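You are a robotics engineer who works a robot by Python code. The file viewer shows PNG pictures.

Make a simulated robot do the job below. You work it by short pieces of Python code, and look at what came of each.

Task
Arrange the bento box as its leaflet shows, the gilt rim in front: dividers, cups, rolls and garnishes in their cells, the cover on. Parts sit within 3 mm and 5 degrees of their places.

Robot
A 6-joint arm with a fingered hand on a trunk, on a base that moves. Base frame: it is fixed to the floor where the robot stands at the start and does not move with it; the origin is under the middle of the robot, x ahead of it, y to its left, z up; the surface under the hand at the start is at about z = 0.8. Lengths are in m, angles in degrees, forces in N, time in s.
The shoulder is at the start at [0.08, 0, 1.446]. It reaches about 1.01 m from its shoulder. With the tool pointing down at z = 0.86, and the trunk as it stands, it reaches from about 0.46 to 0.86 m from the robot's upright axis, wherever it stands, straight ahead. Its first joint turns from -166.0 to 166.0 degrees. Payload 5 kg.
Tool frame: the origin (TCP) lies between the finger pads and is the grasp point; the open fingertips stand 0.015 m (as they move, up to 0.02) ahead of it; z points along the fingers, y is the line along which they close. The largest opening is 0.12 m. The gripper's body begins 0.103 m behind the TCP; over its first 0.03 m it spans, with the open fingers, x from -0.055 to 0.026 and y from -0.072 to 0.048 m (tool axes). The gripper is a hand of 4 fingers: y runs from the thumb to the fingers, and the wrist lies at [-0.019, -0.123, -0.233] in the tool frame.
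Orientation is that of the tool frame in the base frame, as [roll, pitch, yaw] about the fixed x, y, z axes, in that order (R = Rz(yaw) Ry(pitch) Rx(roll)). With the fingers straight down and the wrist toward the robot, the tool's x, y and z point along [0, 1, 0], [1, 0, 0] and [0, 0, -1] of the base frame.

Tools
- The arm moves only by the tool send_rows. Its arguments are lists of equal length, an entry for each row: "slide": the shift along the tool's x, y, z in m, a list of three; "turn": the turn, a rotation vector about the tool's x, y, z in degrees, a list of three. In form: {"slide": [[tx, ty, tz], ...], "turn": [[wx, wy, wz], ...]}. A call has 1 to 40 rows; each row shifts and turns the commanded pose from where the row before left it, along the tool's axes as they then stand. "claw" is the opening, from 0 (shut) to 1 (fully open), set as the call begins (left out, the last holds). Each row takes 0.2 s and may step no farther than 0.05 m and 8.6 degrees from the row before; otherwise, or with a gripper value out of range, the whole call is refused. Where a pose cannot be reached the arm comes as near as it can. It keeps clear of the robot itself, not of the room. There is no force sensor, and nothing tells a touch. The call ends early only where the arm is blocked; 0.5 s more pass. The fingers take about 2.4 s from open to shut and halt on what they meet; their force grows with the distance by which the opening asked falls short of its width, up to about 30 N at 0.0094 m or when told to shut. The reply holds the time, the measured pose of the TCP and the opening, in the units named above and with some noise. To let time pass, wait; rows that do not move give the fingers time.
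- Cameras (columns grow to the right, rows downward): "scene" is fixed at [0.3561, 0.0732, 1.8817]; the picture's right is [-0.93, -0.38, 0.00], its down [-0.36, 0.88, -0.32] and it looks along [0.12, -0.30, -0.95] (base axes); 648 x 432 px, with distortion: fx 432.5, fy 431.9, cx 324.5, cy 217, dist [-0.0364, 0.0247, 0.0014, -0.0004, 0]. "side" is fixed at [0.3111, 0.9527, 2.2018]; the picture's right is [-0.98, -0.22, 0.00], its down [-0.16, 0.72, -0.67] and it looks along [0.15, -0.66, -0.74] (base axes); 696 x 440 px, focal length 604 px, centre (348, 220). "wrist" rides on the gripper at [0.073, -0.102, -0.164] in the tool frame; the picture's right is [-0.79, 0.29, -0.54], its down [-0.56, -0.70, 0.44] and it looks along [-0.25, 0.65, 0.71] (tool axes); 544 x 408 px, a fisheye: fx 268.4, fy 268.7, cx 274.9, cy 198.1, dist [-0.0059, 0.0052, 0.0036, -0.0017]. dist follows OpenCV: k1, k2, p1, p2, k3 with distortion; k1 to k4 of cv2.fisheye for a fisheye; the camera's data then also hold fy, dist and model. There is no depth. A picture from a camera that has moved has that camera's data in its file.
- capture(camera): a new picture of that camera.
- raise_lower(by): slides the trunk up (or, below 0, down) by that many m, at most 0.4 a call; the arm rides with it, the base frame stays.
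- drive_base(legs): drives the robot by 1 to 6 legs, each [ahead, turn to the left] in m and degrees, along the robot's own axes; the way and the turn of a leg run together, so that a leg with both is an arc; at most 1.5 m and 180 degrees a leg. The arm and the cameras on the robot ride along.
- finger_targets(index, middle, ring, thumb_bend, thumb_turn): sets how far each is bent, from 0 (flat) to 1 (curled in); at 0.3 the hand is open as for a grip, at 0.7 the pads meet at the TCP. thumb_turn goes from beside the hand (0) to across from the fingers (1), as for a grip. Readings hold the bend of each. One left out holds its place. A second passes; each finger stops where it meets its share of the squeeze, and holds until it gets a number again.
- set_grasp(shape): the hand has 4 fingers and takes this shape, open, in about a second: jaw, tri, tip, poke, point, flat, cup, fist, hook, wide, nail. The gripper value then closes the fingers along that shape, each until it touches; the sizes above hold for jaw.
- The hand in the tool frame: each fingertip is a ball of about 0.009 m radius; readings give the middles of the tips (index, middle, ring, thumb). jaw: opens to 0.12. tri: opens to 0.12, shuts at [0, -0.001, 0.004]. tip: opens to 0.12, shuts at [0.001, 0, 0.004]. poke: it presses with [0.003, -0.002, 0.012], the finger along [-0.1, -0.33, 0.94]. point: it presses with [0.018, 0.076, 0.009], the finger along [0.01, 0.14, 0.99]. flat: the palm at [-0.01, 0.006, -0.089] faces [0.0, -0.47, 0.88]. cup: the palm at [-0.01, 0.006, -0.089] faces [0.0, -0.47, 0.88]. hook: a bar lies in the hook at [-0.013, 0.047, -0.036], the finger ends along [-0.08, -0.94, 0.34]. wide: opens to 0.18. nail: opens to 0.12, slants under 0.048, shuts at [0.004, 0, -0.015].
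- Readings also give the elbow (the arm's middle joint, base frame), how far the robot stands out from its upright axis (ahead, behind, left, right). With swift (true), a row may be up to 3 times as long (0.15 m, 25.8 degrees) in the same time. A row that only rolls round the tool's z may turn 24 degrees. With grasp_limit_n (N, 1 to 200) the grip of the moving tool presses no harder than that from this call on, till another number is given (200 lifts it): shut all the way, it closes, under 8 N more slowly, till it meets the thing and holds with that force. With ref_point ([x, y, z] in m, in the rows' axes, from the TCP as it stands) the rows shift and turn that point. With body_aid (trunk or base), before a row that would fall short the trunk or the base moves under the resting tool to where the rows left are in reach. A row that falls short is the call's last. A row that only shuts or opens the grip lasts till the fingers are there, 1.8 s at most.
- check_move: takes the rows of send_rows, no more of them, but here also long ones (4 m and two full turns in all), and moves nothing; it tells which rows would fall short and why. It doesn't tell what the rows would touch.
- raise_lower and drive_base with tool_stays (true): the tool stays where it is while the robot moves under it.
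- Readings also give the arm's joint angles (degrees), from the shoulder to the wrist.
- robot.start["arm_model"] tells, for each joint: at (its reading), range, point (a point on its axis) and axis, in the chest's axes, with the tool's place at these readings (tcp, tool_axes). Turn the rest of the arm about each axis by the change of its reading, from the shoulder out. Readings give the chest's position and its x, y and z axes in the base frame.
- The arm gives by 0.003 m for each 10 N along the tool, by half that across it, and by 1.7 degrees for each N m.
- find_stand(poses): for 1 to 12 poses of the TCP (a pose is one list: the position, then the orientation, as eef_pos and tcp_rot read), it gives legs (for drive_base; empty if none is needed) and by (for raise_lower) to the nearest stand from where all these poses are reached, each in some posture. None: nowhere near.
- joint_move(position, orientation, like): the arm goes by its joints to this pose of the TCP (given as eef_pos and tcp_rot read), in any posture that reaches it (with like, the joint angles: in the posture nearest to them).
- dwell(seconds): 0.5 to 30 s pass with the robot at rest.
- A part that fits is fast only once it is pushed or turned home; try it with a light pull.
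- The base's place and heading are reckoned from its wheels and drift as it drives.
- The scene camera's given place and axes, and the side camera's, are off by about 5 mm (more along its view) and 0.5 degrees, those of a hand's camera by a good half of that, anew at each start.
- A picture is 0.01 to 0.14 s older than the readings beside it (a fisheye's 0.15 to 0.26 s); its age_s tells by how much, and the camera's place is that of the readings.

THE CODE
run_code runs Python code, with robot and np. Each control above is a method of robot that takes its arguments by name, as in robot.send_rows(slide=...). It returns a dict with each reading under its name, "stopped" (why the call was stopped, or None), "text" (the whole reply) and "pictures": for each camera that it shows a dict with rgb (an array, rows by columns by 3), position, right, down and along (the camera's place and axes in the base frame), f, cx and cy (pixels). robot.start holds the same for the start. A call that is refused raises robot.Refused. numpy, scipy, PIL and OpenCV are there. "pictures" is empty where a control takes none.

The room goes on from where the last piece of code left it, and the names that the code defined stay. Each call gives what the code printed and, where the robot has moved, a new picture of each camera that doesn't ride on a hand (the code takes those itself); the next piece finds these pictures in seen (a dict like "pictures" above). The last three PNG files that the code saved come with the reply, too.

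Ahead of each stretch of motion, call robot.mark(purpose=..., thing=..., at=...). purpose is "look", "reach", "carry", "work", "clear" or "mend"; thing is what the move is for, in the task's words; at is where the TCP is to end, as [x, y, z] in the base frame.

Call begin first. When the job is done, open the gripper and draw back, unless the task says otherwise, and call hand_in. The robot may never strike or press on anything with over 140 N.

Request:
begin()

```text
The code runs in /workdir/runs/start0.
time: 0.0
eef_pos: [0.4697, -0.3686, 1.0501]
tcp_rot: [-179.9, 0.0, 89.9]
finger_gap: 0.1197
shape: jaw
bend: [0.3, 0.3, 0.3, 0.3, 0.97]
fingertips: [[0.008, 0.068, 0.0043], [-0.0142, 0.0684, 0.0046], [-0.0359, 0.0688, 0.0006], [0.0002, -0.069, 0.0023]]
joint angles: [55.6, 22.5, 0.0, 109.6, 31.2, -106.4, -39.7]
elbow: [0.1876, -0.158, 1.087]
trunk travel left (down, up): [-0.725, 0.115]
robot x, y, heading: [-0.0004, -0.0007, 0.0]
stands out: [0.56, 0.296, 0.338, 0.443]
chest position: [0.0002, -0.0004, 1.4453]
chest axes: [[1.0, 0.0, -0.0001], [0.0, 1.0, 0.0001], [0.0001, -0.0001, 1.0]]
at 0 s; pictures: scene, side
```

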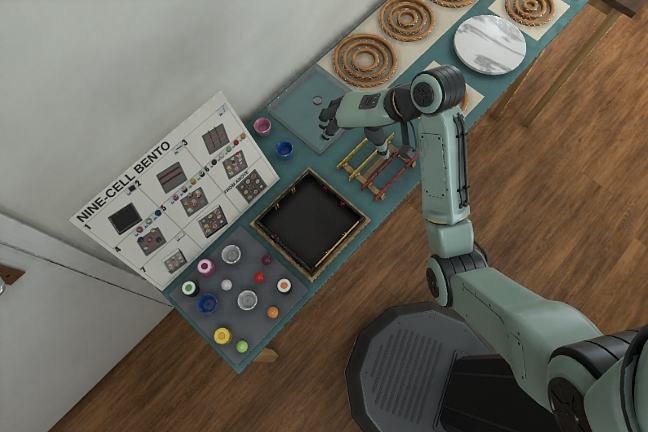

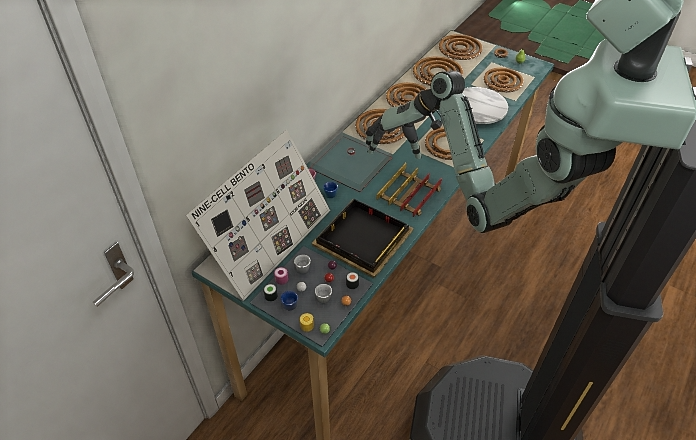

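```python
from PIL import Image
import cv2, json
print(robot.start.keys())
for k,v in robot.start.items():
    if k not in ('pictures',): print(k, v)
P=robot.start['pictures']
for k,v in P.items():
    print(k,{a:b for a,b in v.items() if a!='rgb'})
def save(img,name,box=None,s=1):
    im=Image.fromarray(img)
    if box: im=im.crop(box)
    im=im.resize((int(im.width*s),int(im.height*s)),Image.LANCZOS)
    im.save(name)
r=robot.capture(camera='wrist')
w=r['pictures']['wrist']
print({a:b for a,b in w.items() if a!='rgb'})
save(w['rgb'],'w.png',s=2)
save(P['scene']['rgb'],'a.png',(60,80,290,300),5)
save(P['scene']['rgb'],'b.png',(150,50,440,380),4)
```

```text
dict_keys(['stopped', 'text', 'time', 'eef_pos', 'tcp_rot', 'finger_gap', 'shape', 'bend', 'fingertips', 'joint angles', 'elbow', 'trunk travel left (down, up)', 'robot x, y, heading', 'stands out', 'chest position', 'chest axes', 'pictures', 'arm_model'])
stopped None
text time: 0.0
eef_pos: [0.4697, -0.3686, 1.0501]
tcp_rot: [-179.9, 0.0, 89.9]
finger_gap: 0.1197
shape: jaw
bend: [0.3, 0.3, 0.3, 0.3, 0.97]
fingertips: [[0.008, 0.068, 0.0043], [-0.0142, 0.0684, 0.0046], [-0.0359, 0.0688, 0.0006], [0.0002, -0.069, 0.0023]]
joint angles: [55.6, 22.5, 0.0, 109.6, 31.2, -106.4, -39.7]
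elbow: [0.1876, -0.158, 1.087]
trunk travel left (down, up): [-0.725, 0.115]
robot x, y, heading: [-0.0004, -0.0007, 0.0]
stands out: [0.56, 0.296, 0.338, 0.443]
chest position: [0.0002, -0.0004, 1.4453]
chest axes: [[1.0, 0.0, -0.0001], [0.0, 1.0, 0.0001], [0.0001, -0.0001, 1.0]]
time 0.0
eef_pos [0.4697, -0.3686, 1.0501]
tcp_rot [-179.9, 0.0, 89.9]
finger_gap 0.1197
shape jaw
bend [0.3, 0.3, 0.3, 0.3, 0.97]
fingertips [[0.008, 0.068, 0.0043], [-0.0142, 0.0684, 0.0046], [-0.0359, 0.0688, 0.0006], [0.0002, -0.069, 0.0023]]
joint angles [55.6, 22.5, 0.0, 109.6, 31.2, -106.4, -39.7]
elbow [0.1876, -0.158, 1.087]
trunk travel left (down, up) [-0.725, 0.115]
robot x, y, heading [-0.0004, -0.0007, 0.0]
stands out [0.56, 0.296, 0.338, 0.443]
chest position [0.0002, -0.0004, 1.4453]
chest axes [[1.0, 0.0, -0.0001], [0.0, 1.0, 0.0001], [0.0001, -0.0001, 1.0]]
arm_model {'at': [55.61, 22.51, 0.0, 109.56, 31.18, -106.42, -39.69], 'range': [[-164.0, 164.0], [-66.0, 124.0], [0.0, 0.0], [2.0, 147.0], [-164.0, 164.0], [-115.0, 115.0], [-172.0, 172.0]], 'point': [[0.0799, 0.0002, 0.1051], [0.0799, 0.0002, 0.0001], [0.1063, -0.0384, -0.1128], [0.1882, -0.158, -0.3612], [0.2484, -0.246, -0.3171], [0.3453, -0.3876, -0.1622], [0.3875, -0.3876, -0.2181]], 'axis': [[0.0001, -0.0001, -1.0], [-0.8252, -0.5649, 0.0], [0.0, 0.0, 0.0], [-0.8252, -0.5649, 0.0], [0.4193, -0.6125, 0.67], [-0.51, -0.7695, -0.3843], [0.6019, 0.0, -0.7986]], 'slides': [False, False, False, False, False, False, False], 'tcp': [0.4683, -0.3681, -0.3952], 'tool_axes': [[0.0, 1.0, -0.0001], [1.0, 0.0, 0.0001], [0.0001, -0.0001, -1.0]]}
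scene {'position': array([0.3561, 0.0732, 1.8817]), 'right': array([-0.9261, -0.3773,  0.    ]), 'down': array([-0.357 ,  0.8763, -0.3235]), 'along': array([ 0.1221, -0.2996, -0.9462]), 'f': 432.5, 'cx': 324.5, 'cy': 217.0, 'fy': 431.9, 'dist': array([-0.0364,  0.0247,  0.0014, -0.0004,  0.    ]), 'model': 'radial', 'age_s': 0.126}
wrist {'position': array([ 0.3665, -0.2951,  1.2127]), 'right': array([ 0.2899, -0.7886,  0.5422]), 'down': array([-0.7006, -0.5609, -0.4411]), 'along': array([ 0.652 , -0.252 , -0.7152]), 'f': 268.4, 'cx': 274.9, 'cy': 198.1, 'fy': 268.7, 'dist': array([-0.0059,  0.0052,  0.0036, -0.0017]), 'model': 'fisheye', 'age_s': 0.247}
side {'position': array([0.3111, 0.9527, 2.2018]), 'right': array([-0.9765, -0.2157,  0.    ]), 'down': array([-0.1591,  0.7205, -0.6749]), 'along': array([ 0.1456, -0.659 , -0.7379]), 'f': 604.4, 'cx': 348.0, 'cy': 220.0, 'age_s': 0.123}
{'position': array([ 0.3665, -0.2951,  1.2127]), 'right': array([ 0.2899, -0.7886,  0.5422]), 'down': array([-0.7006, -0.5609, -0.4411]), 'along': array([ 0.652 , -0.252 , -0.7152]), 'f': 268.4, 'cx': 274.9, 'cy': 198.1, 'fy': 268.7, 'dist': array([-0.0059,  0.0052,  0.0036, -0.0017]), 'model': 'fisheye', 'age_s': 0.247}
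at 0 s; pictures: w.png, a.png, b.png
```

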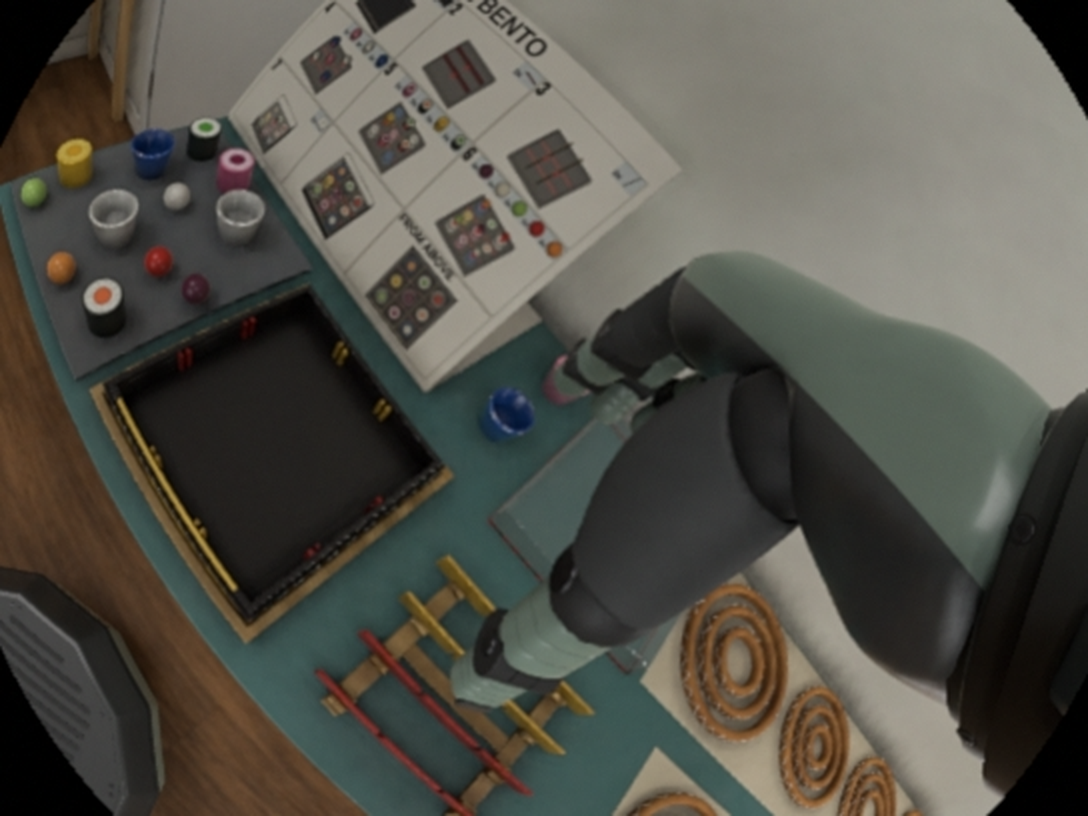

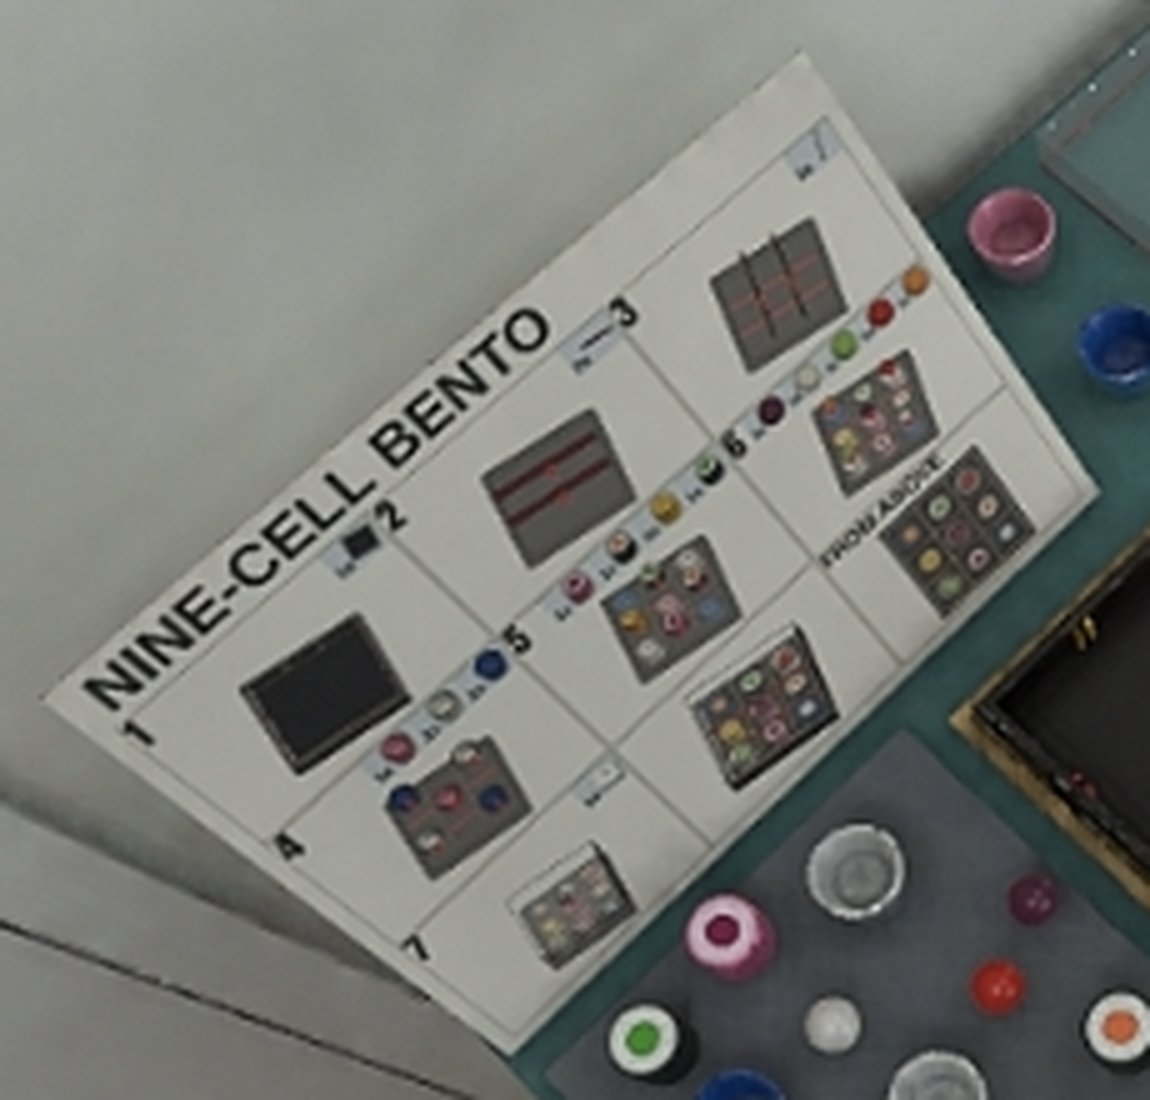

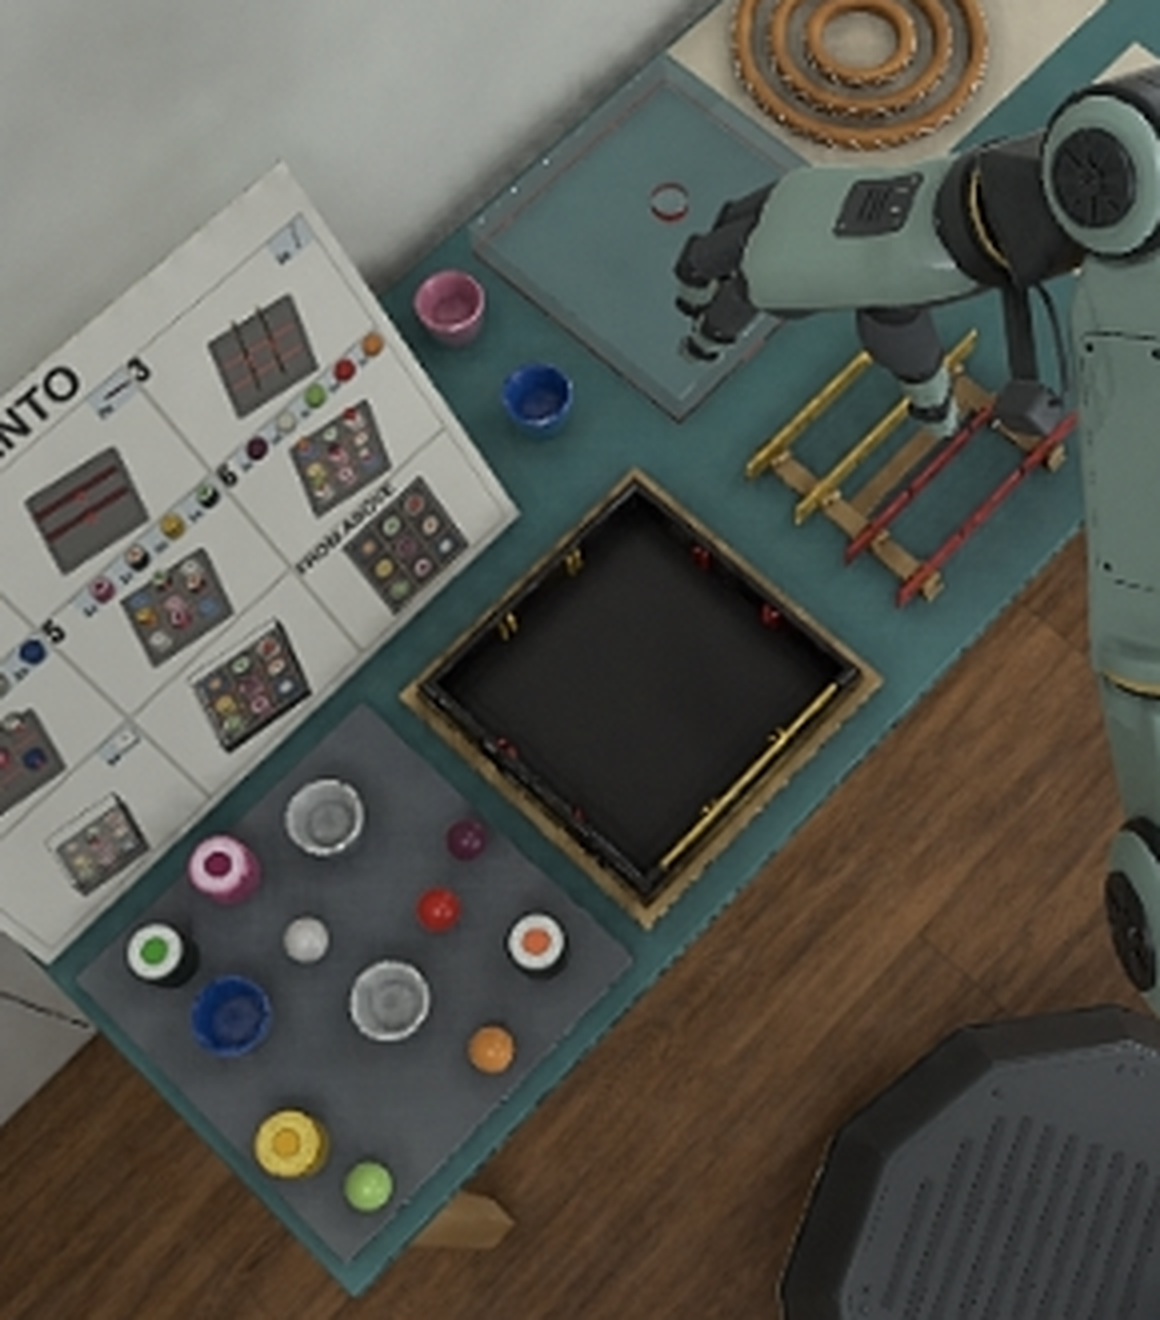

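```python
from scipy.spatial.transform import Rotation as Rot
from scipy.optimize import least_squares
def proj(c,X):
    X=np.asarray(X,float); sh=X.shape[:-1]; X=X.reshape(-1,3)
    d=X-c['position']
    x=d@c['right']; y=d@c['down']; z=d@c['along']
    m=c.get('model'); fx=c['f']; fy=c.get('fy',fx)
    if m=='fisheye':
        r=np.hypot(x,y); th=np.arctan2(r,z); k=c['dist']
        td=th*(1+k[0]*th**2+k[1]*th**4+k[2]*th**6+k[3]*th**8)
        s=td/np.maximum(r,1e-12); u=x*s; v=y*s
    else:
        u=x/z; v=y/z
        if m=='radial':
            k1,k2,p1,p2,k3=c['dist']; r2=u*u+v*v; f=1+k1*r2+k2*r2**2+k3*r2**3
            u,v=u*f+2*p1*u*v+p2*(r2+2*u*u), v*f+p1*(r2+2*v*v)+2*p2*u*v
    return np.stack([fx*u+c['cx'],fy*v+c['cy']],-1).reshape(sh+(2,))
def ray(c,uv):
    uv=np.asarray(uv,float).reshape(-1,2)
    fx=c['f']; fy=c.get('fy',fx); m=c.get('model')
    u=(uv[:,0]-c['cx'])/fx; v=(uv[:,1]-c['cy'])/fy
    if m=='fisheye':
        td=np.hypot(u,v); th=td.copy(); k=c['dist']
        for _ in range(20): th=td/(1+k[0]*th**2+k[1]*th**4+k[2]*th**6+k[3]*th**8)
        s=np.sin(th)/np.maximum(td,1e-12); d=np.stack([u*s,v*s,np.cos(th)],-1)
    else:
        if m=='radial':
            k1,k2,p1,p2,k3=c['dist']; u0,v0=u.copy(),v.copy()
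            for _ in range(20):
                r2=u*u+v*v; f=1+k1*r2+k2*r2**2+k3*r2**3
                u,v=(u0-2*p1*u*v-p2*(r2+2*u*u))/f,(v0-p1*(r2+2*v*v)-2*p2*u*v)/f
        d=np.stack([u,v,np.ones_like(u)],-1); d/=np.linalg.norm(d,axis=1,keepdims=True)
    return d@np.stack([c['right'],c['down'],c['along']])
def onz(c,uv,z):
    d=ray(c,uv); t=(z-c['position'][2])/d[:,2]
    return (c['position']+d*t[:,None]).squeeze()
def tri(obs):
    A=np.zeros((3,3)); b=np.zeros(3)
    for c,uv in obs:
        d=ray(c,uv)[0]; M=np.eye(3)-np.outer(d,d); A+=M; b+=M@c['position']
    X=np.linalg.solve(A,b)
    return X,[np.round(proj(c,X)-np.asarray(uv),2) for c,uv in obs]
def cap(cam,n=1):
    rs=[robot.capture(camera=cam) for _ in range(n)]
    ps=[r['pictures'][cam] for r in rs]
    c=dict(ps[-1]); c['rgb']=np.mean([p['rgb'].astype(float) for p in ps],0)
    for k in ('position','right','down','along'): c[k]=np.mean([p[k] for p in ps],0)
    c['eef']=np.mean([r['eef_pos'] for r in rs],0); c['rot']=rs[-1]['tcp_rot']; c['r']={k:v for k,v in rs[-1].items() if k!='pictures'}
    return c
def u8(a): return np.clip(a,0,255).astype(np.uint8)
def warp(c,O,ex,ey,w,h,res):
    # O top-left; ex right; ey down
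    i,j=np.meshgrid(np.arange(int(w/res)),np.arange(int(h/res)))
    X=np.asarray(O)+i[...,None]*res*np.asarray(ex)+j[...,None]*res*np.asarray(ey)
    uv=proj(c,X).astype(np.float32)
    return u8(cv2.remap(c['rgb'].astype(np.float32),uv[...,0],uv[...,1],cv2.INTER_CUBIC))
S0=cap('scene',8); D0=cap('side',8); W0=cap('wrist',8)
print(robot.capture(camera='scene')['time'])
save(u8(S0['rgb']),'a.png',(60,80,290,300),5)
save(u8(D0['rgb']),'b.png',(180,120,460,360),4.5)
save(u8(W0['rgb']),'w.png',(100,0,350,210),5)
```

```text
Traceback (most recent call last):
  File "code2", line 58, in <module>
    S0=cap('scene',8); D0=cap('side',8); W0=cap('wrist',8)
  File "code2", line 49, in cap
    c['eef']=np.mean([r['eef_pos'] for r in rs],0); c['rot']=rs[-1]['tcp_rot']; c['r']={k:v for k,v in rs[-1].items() if k!='pictures'}
                      ~^^^^^^^^^^^
KeyError: 'eef_pos'
at 0 s; pictures: none, as the robot has not moved
```

```python
r=robot.capture(camera='scene'); print({k:v for k,v in r.items() if k!='pictures'})
def cap(cam,n=1):
    rs=[robot.capture(camera=cam) for _ in range(n)]
    ps=[r['pictures'][cam] for r in rs]
    c=dict(ps[-1]); c['rgb']=np.mean([p['rgb'].astype(float) for p in ps],0)
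    for k in ('position','right','down','along'): c[k]=np.mean([p[k] for p in ps],0)
    return c
S0=cap('scene',8); D0=cap('side',8); W0=cap('wrist',8)
print(np.std(S0['rgb']-r['pictures']['scene']['rgb']))
save(u8(S0['rgb']),'a.png',(60,80,290,300),5)
save(u8(D0['rgb']),'b.png',(180,120,460,360),4.5)
save(u8(W0['rgb']),'w.png',(100,0,350,210),5)
```

```text
{'stopped': None, 'text': 'taken', 'taken': ''}
0.8128392443972795
at 0 s; pictures: a.png, b.png, w.png
```

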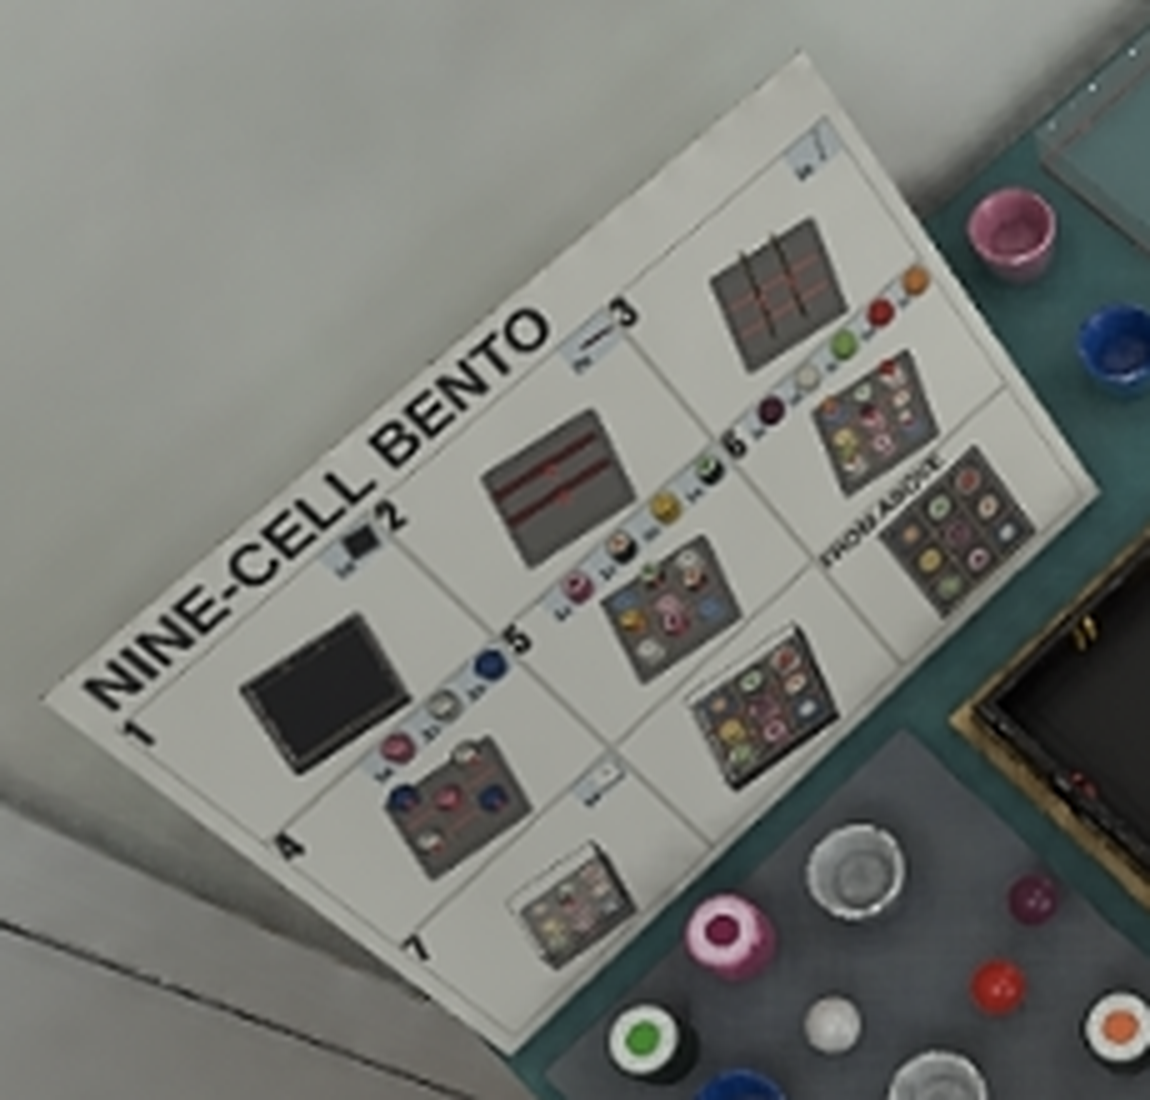

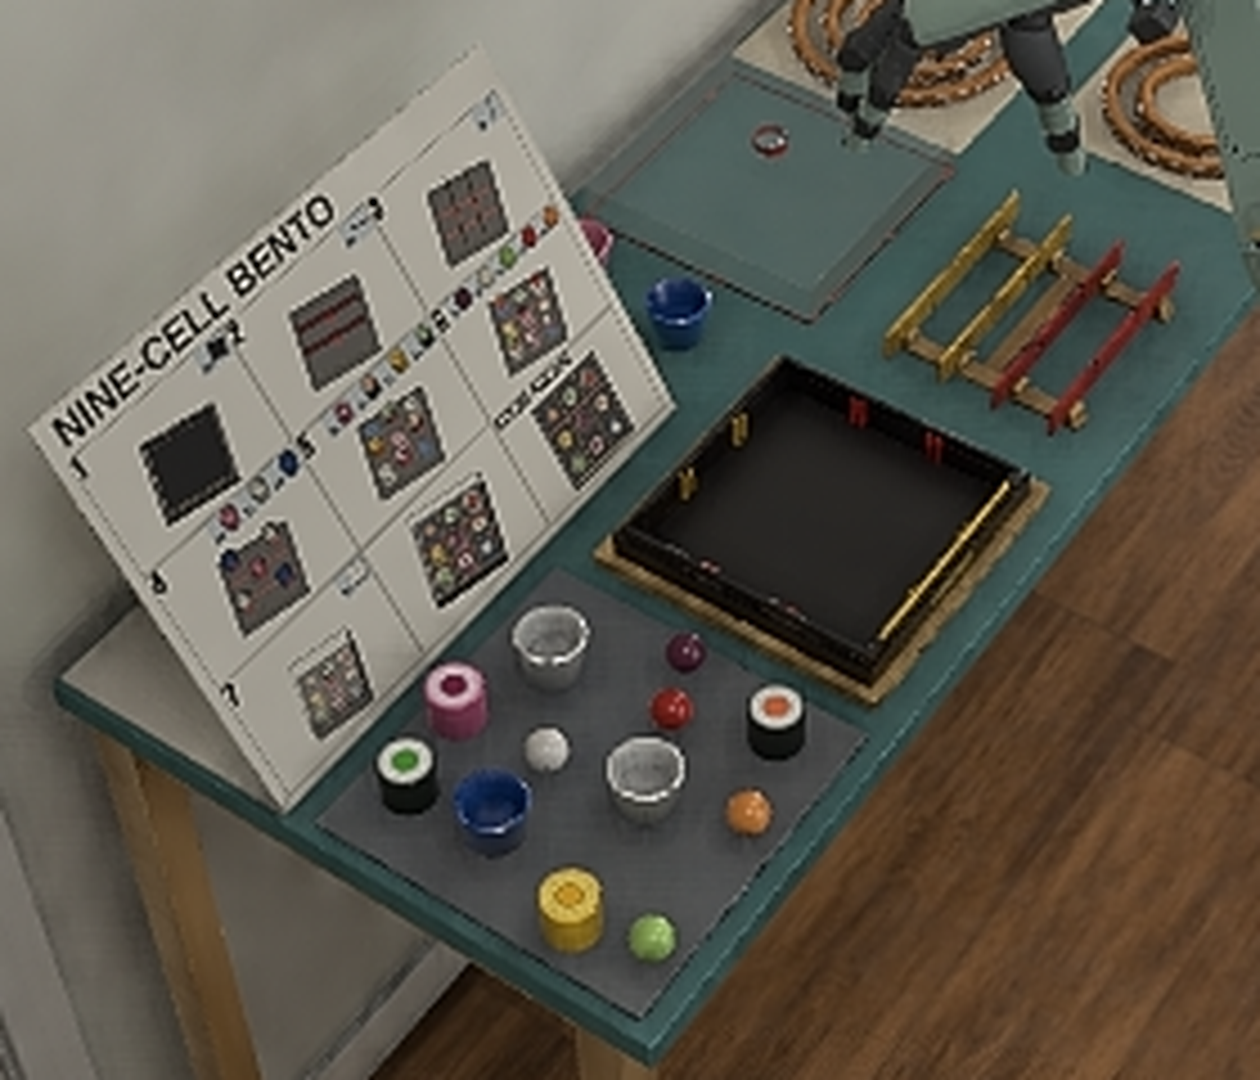

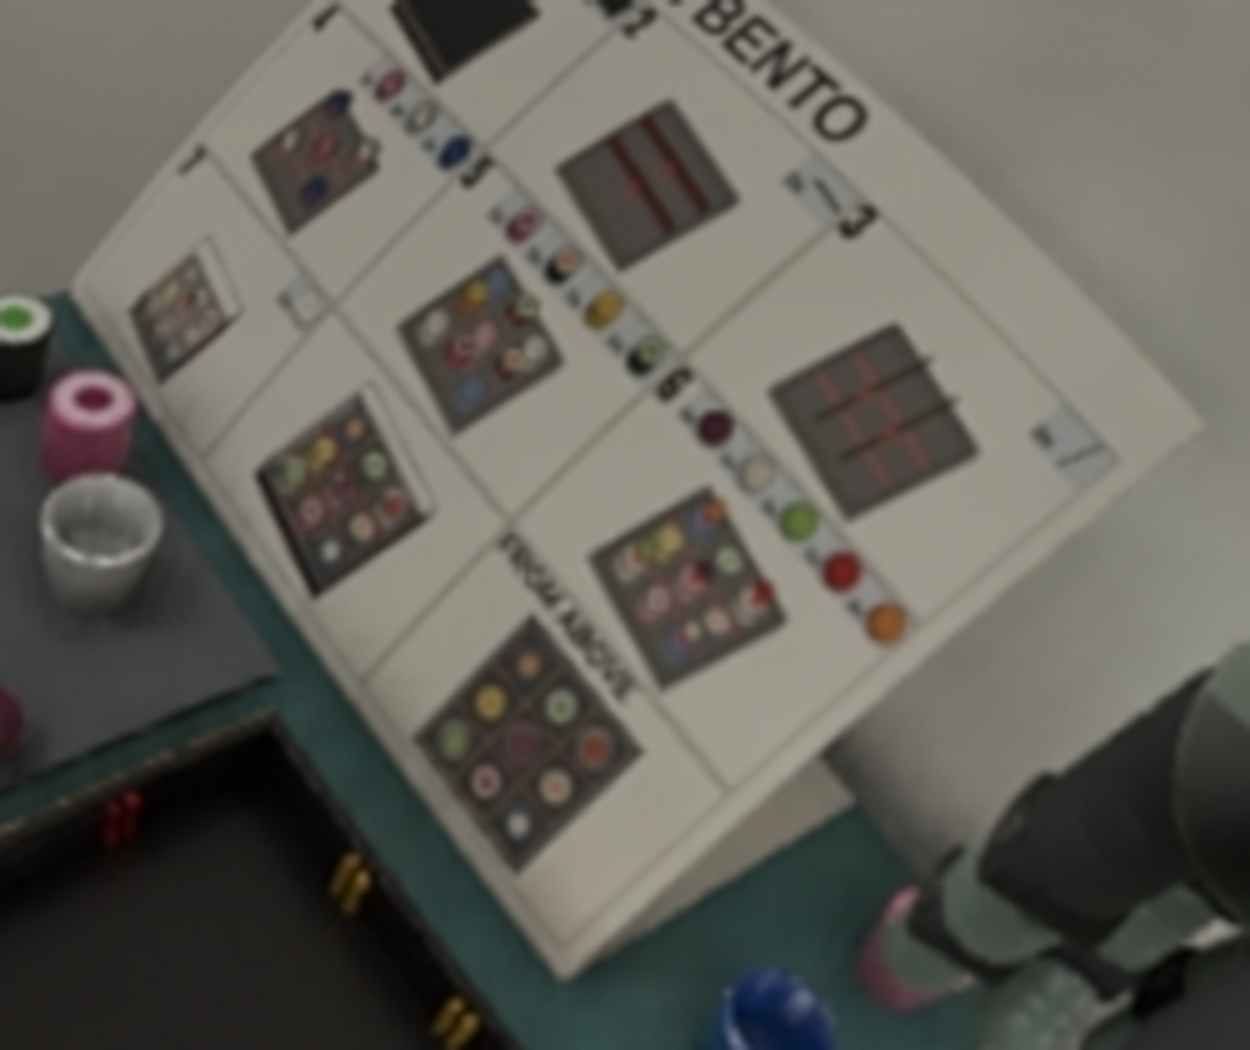

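```python
def cp(p,o,s): return np.array([o[0]+(p[0]+.5)/s-.5,o[1]+(p[1]+.5)/s-.5])
sc=lambda p:cp(p,(60,80),5); sd=lambda p:cp(p,(180,120),4.5); wr=lambda p:cp(p,(100,0),5)
TL=tri([(S0,sc((42,697))),(D0,sd((28,430)))]); TR=tri([(S0,sc((803,52))),(D0,sd((477,45))),(W0,wr((1207,425)))])
BR=tri([(S0,sc((1100,492))),(D0,sd((677,406))),(W0,wr((566,980)))]); BL=tri([(S0,sc((512,1055))),(D0,sd((285,812))),(W0,wr((72,290)))])
for a in (TL,TR,BR,BL): print(a)
ex=TR[0]-TL[0]; w=np.linalg.norm(ex); ex/=w; ey=BL[0]-TL[0]; h=np.linalg.norm(ey); ey/=h
print(w,h,ex,ey)
LF=(TL[0],ex,ey,w,h)
for c,n in ((S0,'a'),(D0,'b'),(W0,'w')):
    Image.fromarray(warp(c,TL[0],ex,ey,w,h,0.0003)).save(n+'.png')
```

```text
(array([0.94264337, 0.01198541, 1.06379989]), [array([-1.49, -1.01]), array([0.98, 0.85])])
(array([ 0.79278055, -0.37757372,  1.06348623]), [array([-0.44, -0.63]), array([0.34, 0.12]), array([-0.63, -0.04])])
(array([ 0.65108919, -0.32445174,  0.8068027 ]), [array([-0.5 , -0.03]), array([ 0.16, -0.15]), array([-0.29,  0.38])])
(array([0.80463755, 0.06405868, 0.80279675]), [array([-1.95, -1.4 ]), array([1.24, 0.56]), array([-0.83,  0.35])])
0.4173910391648984 0.2997997299419606 [-3.59046575e-01 -9.33319341e-01 -7.51492554e-04] [-0.46032672  0.17369353 -0.87059168]
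at 0 s; pictures: a.png, b.png, w.png
```

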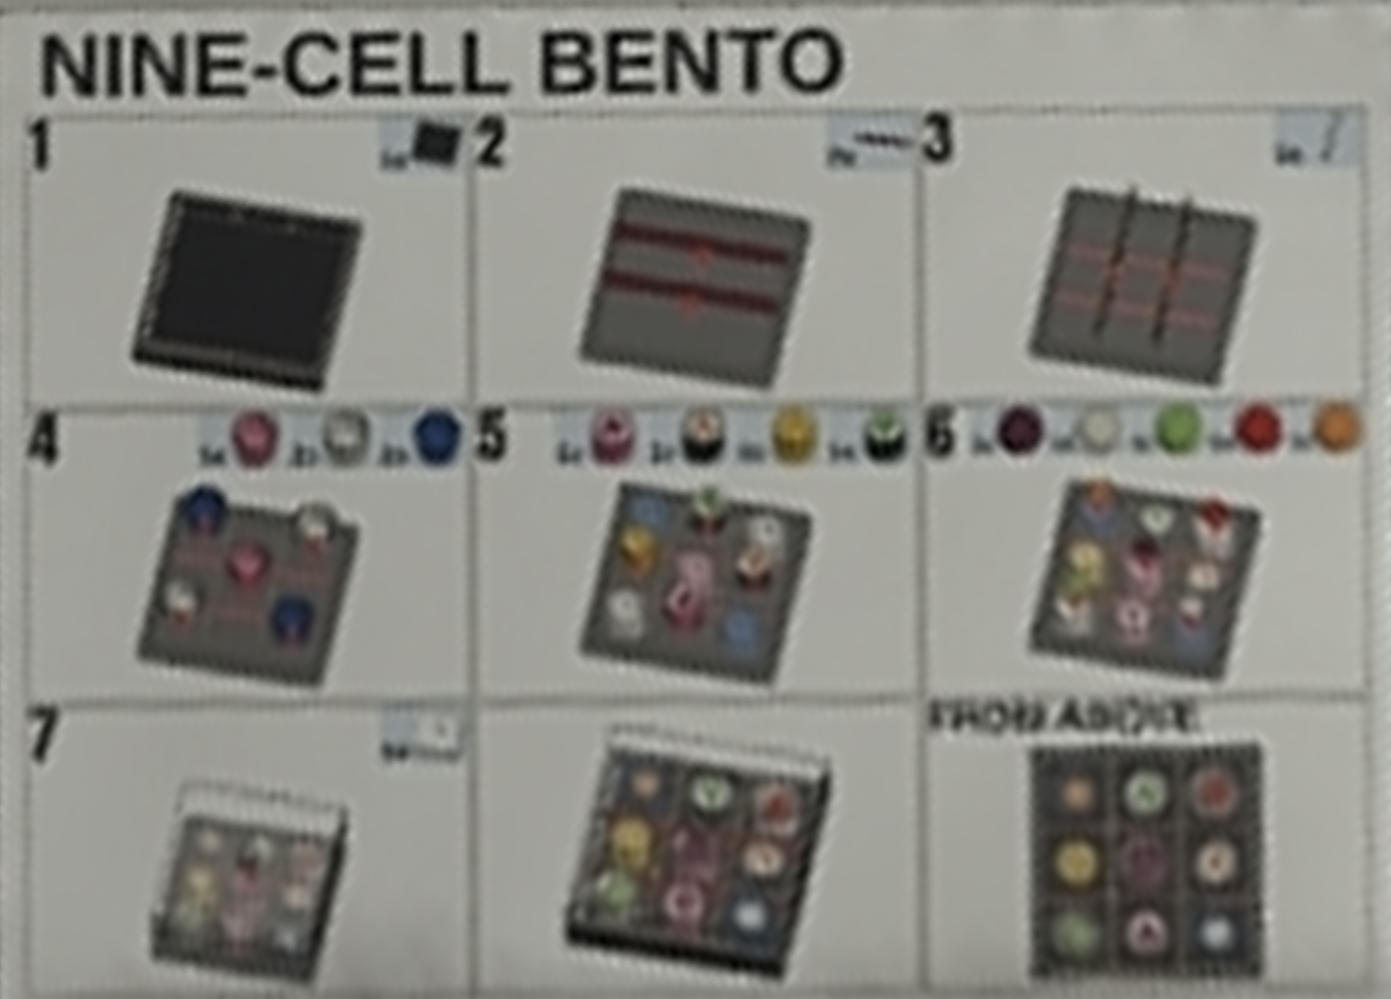

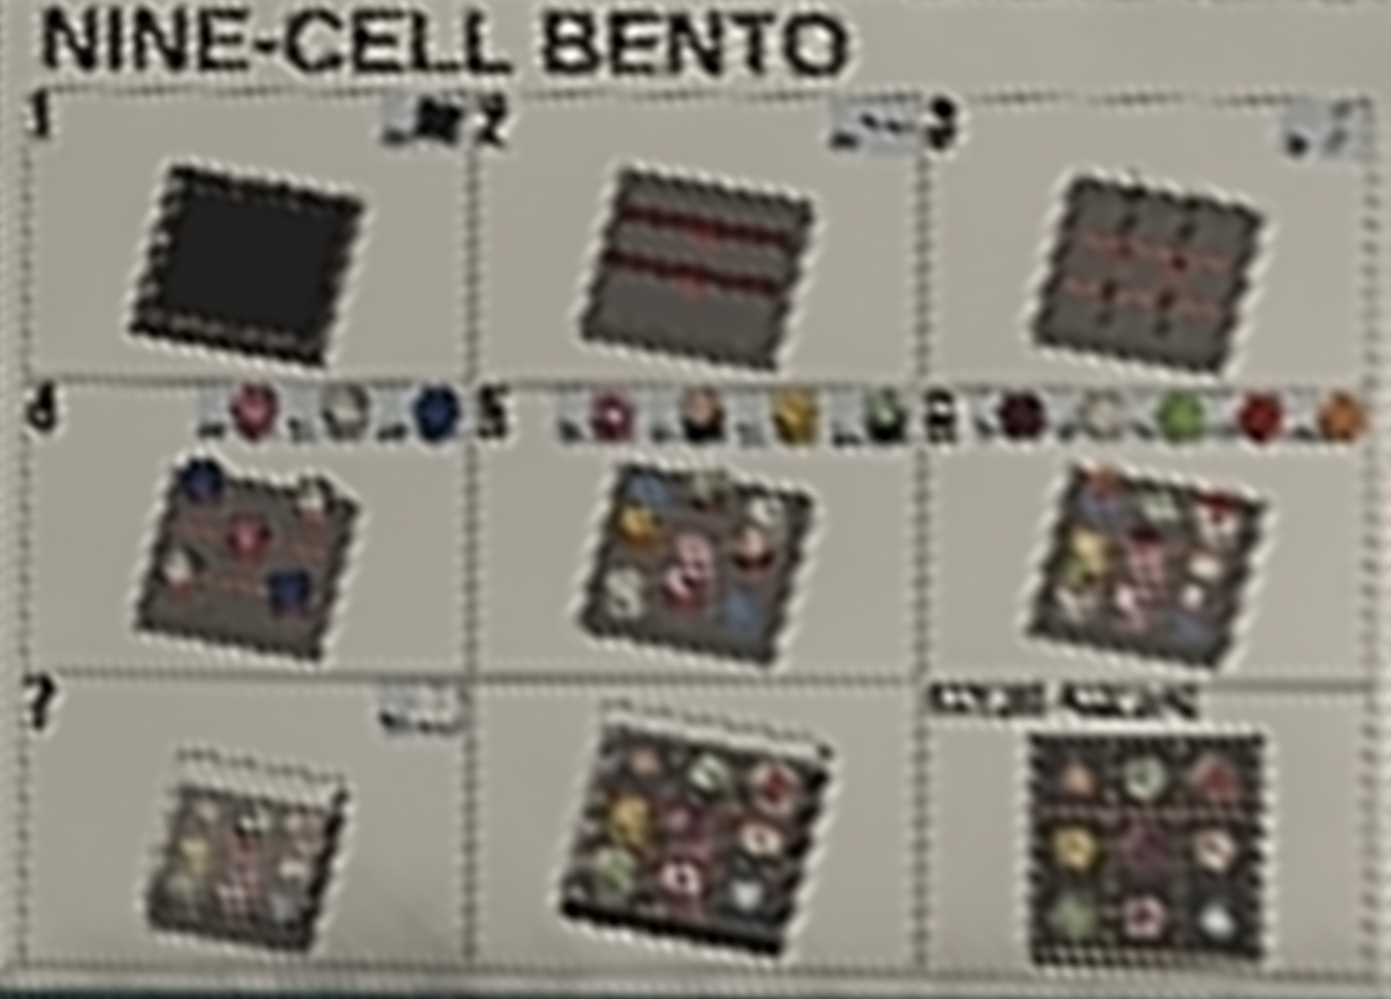

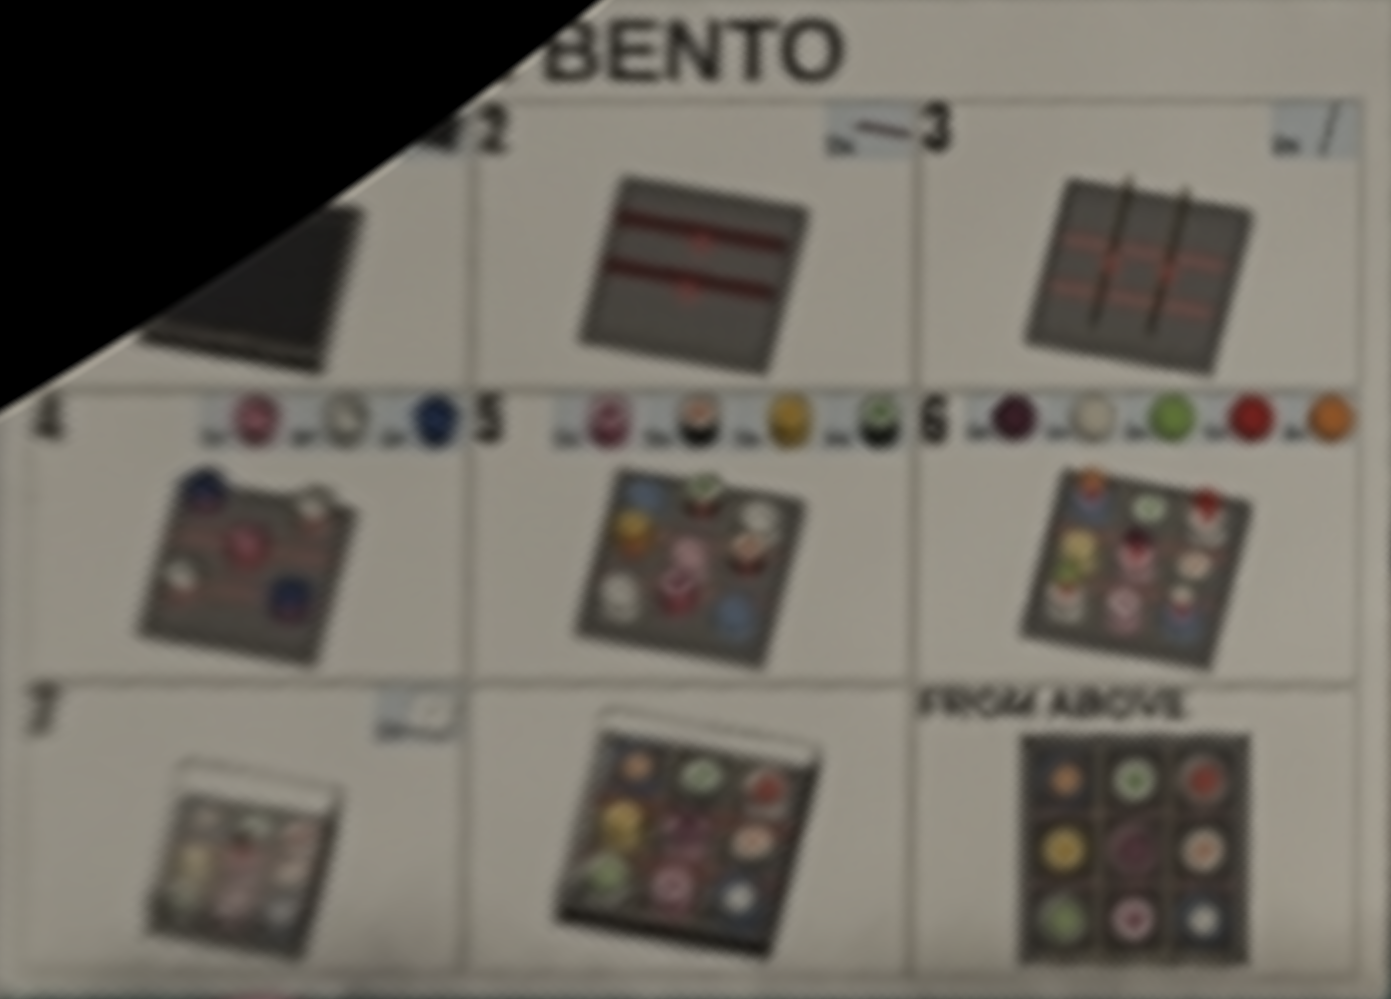

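```python
U=np.array([-0.359,-0.933,0]); U/=np.linalg.norm(U); V=np.array([-U[1],U[0],0]); Z=np.array([0,0,1.])
print(V)
def T(u,v,z): return u*U+v*V+z*Z
def toT(X): X=np.asarray(X); return np.stack([X@U,X@V,X[...,2]],-1)
print(toT(BR[0]),toT(BL[0]),toT(TL[0]),toT(TR[0]),toT(robot.start['eef_pos']))
def ortho(c,u0,u1,v0,v1,z,res,grid=0.05,gain=1):
    im=warp(c,T(u0,v1,z),U,-V,u1-u0,v1-v0,res)
    if gain!=1: im=u8(255*(im/255.)**(1/gain))
    im=np.ascontiguousarray(im)
    if grid:
        for u in np.arange(np.ceil(u0/grid)*grid,u1,grid):
            x=int(round((u-u0)/res)); cv2.line(im,(x,0),(x,10),(255,255,0),1); cv2.putText(im,'%.2f'%u,(x-15,24),0,0.4,(255,255,0),1)
        for v in np.arange(np.ceil(v0/grid)*grid,v1,grid):
            y=int(round((v1-v)/res)); cv2.line(im,(0,y),(10,y),(255,255,0),1); cv2.putText(im,'%.2f'%v,(12,y+4),0,0.4,(255,255,0),1)
    return im
for c,n in ((S0,'a'),(D0,'b'),(W0,'w')):
    Image.fromarray(ortho(c,-0.38,0.42,0.42,0.92,0.83,0.0005,gain=1.4)).save(n+'.png')
```

```text
[ 0.93329403 -0.35911314  0.        ]
[0.06899419 0.72417255 0.8068027 ] [-0.3487415   0.72795911  0.80279675] [-0.34970153  0.87545932  1.06379989] [0.06768939 0.87548904 1.06348623] [0.17533674 0.57073731 1.0501    ]
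at 0 s; pictures: a.png, b.png, w.png
```

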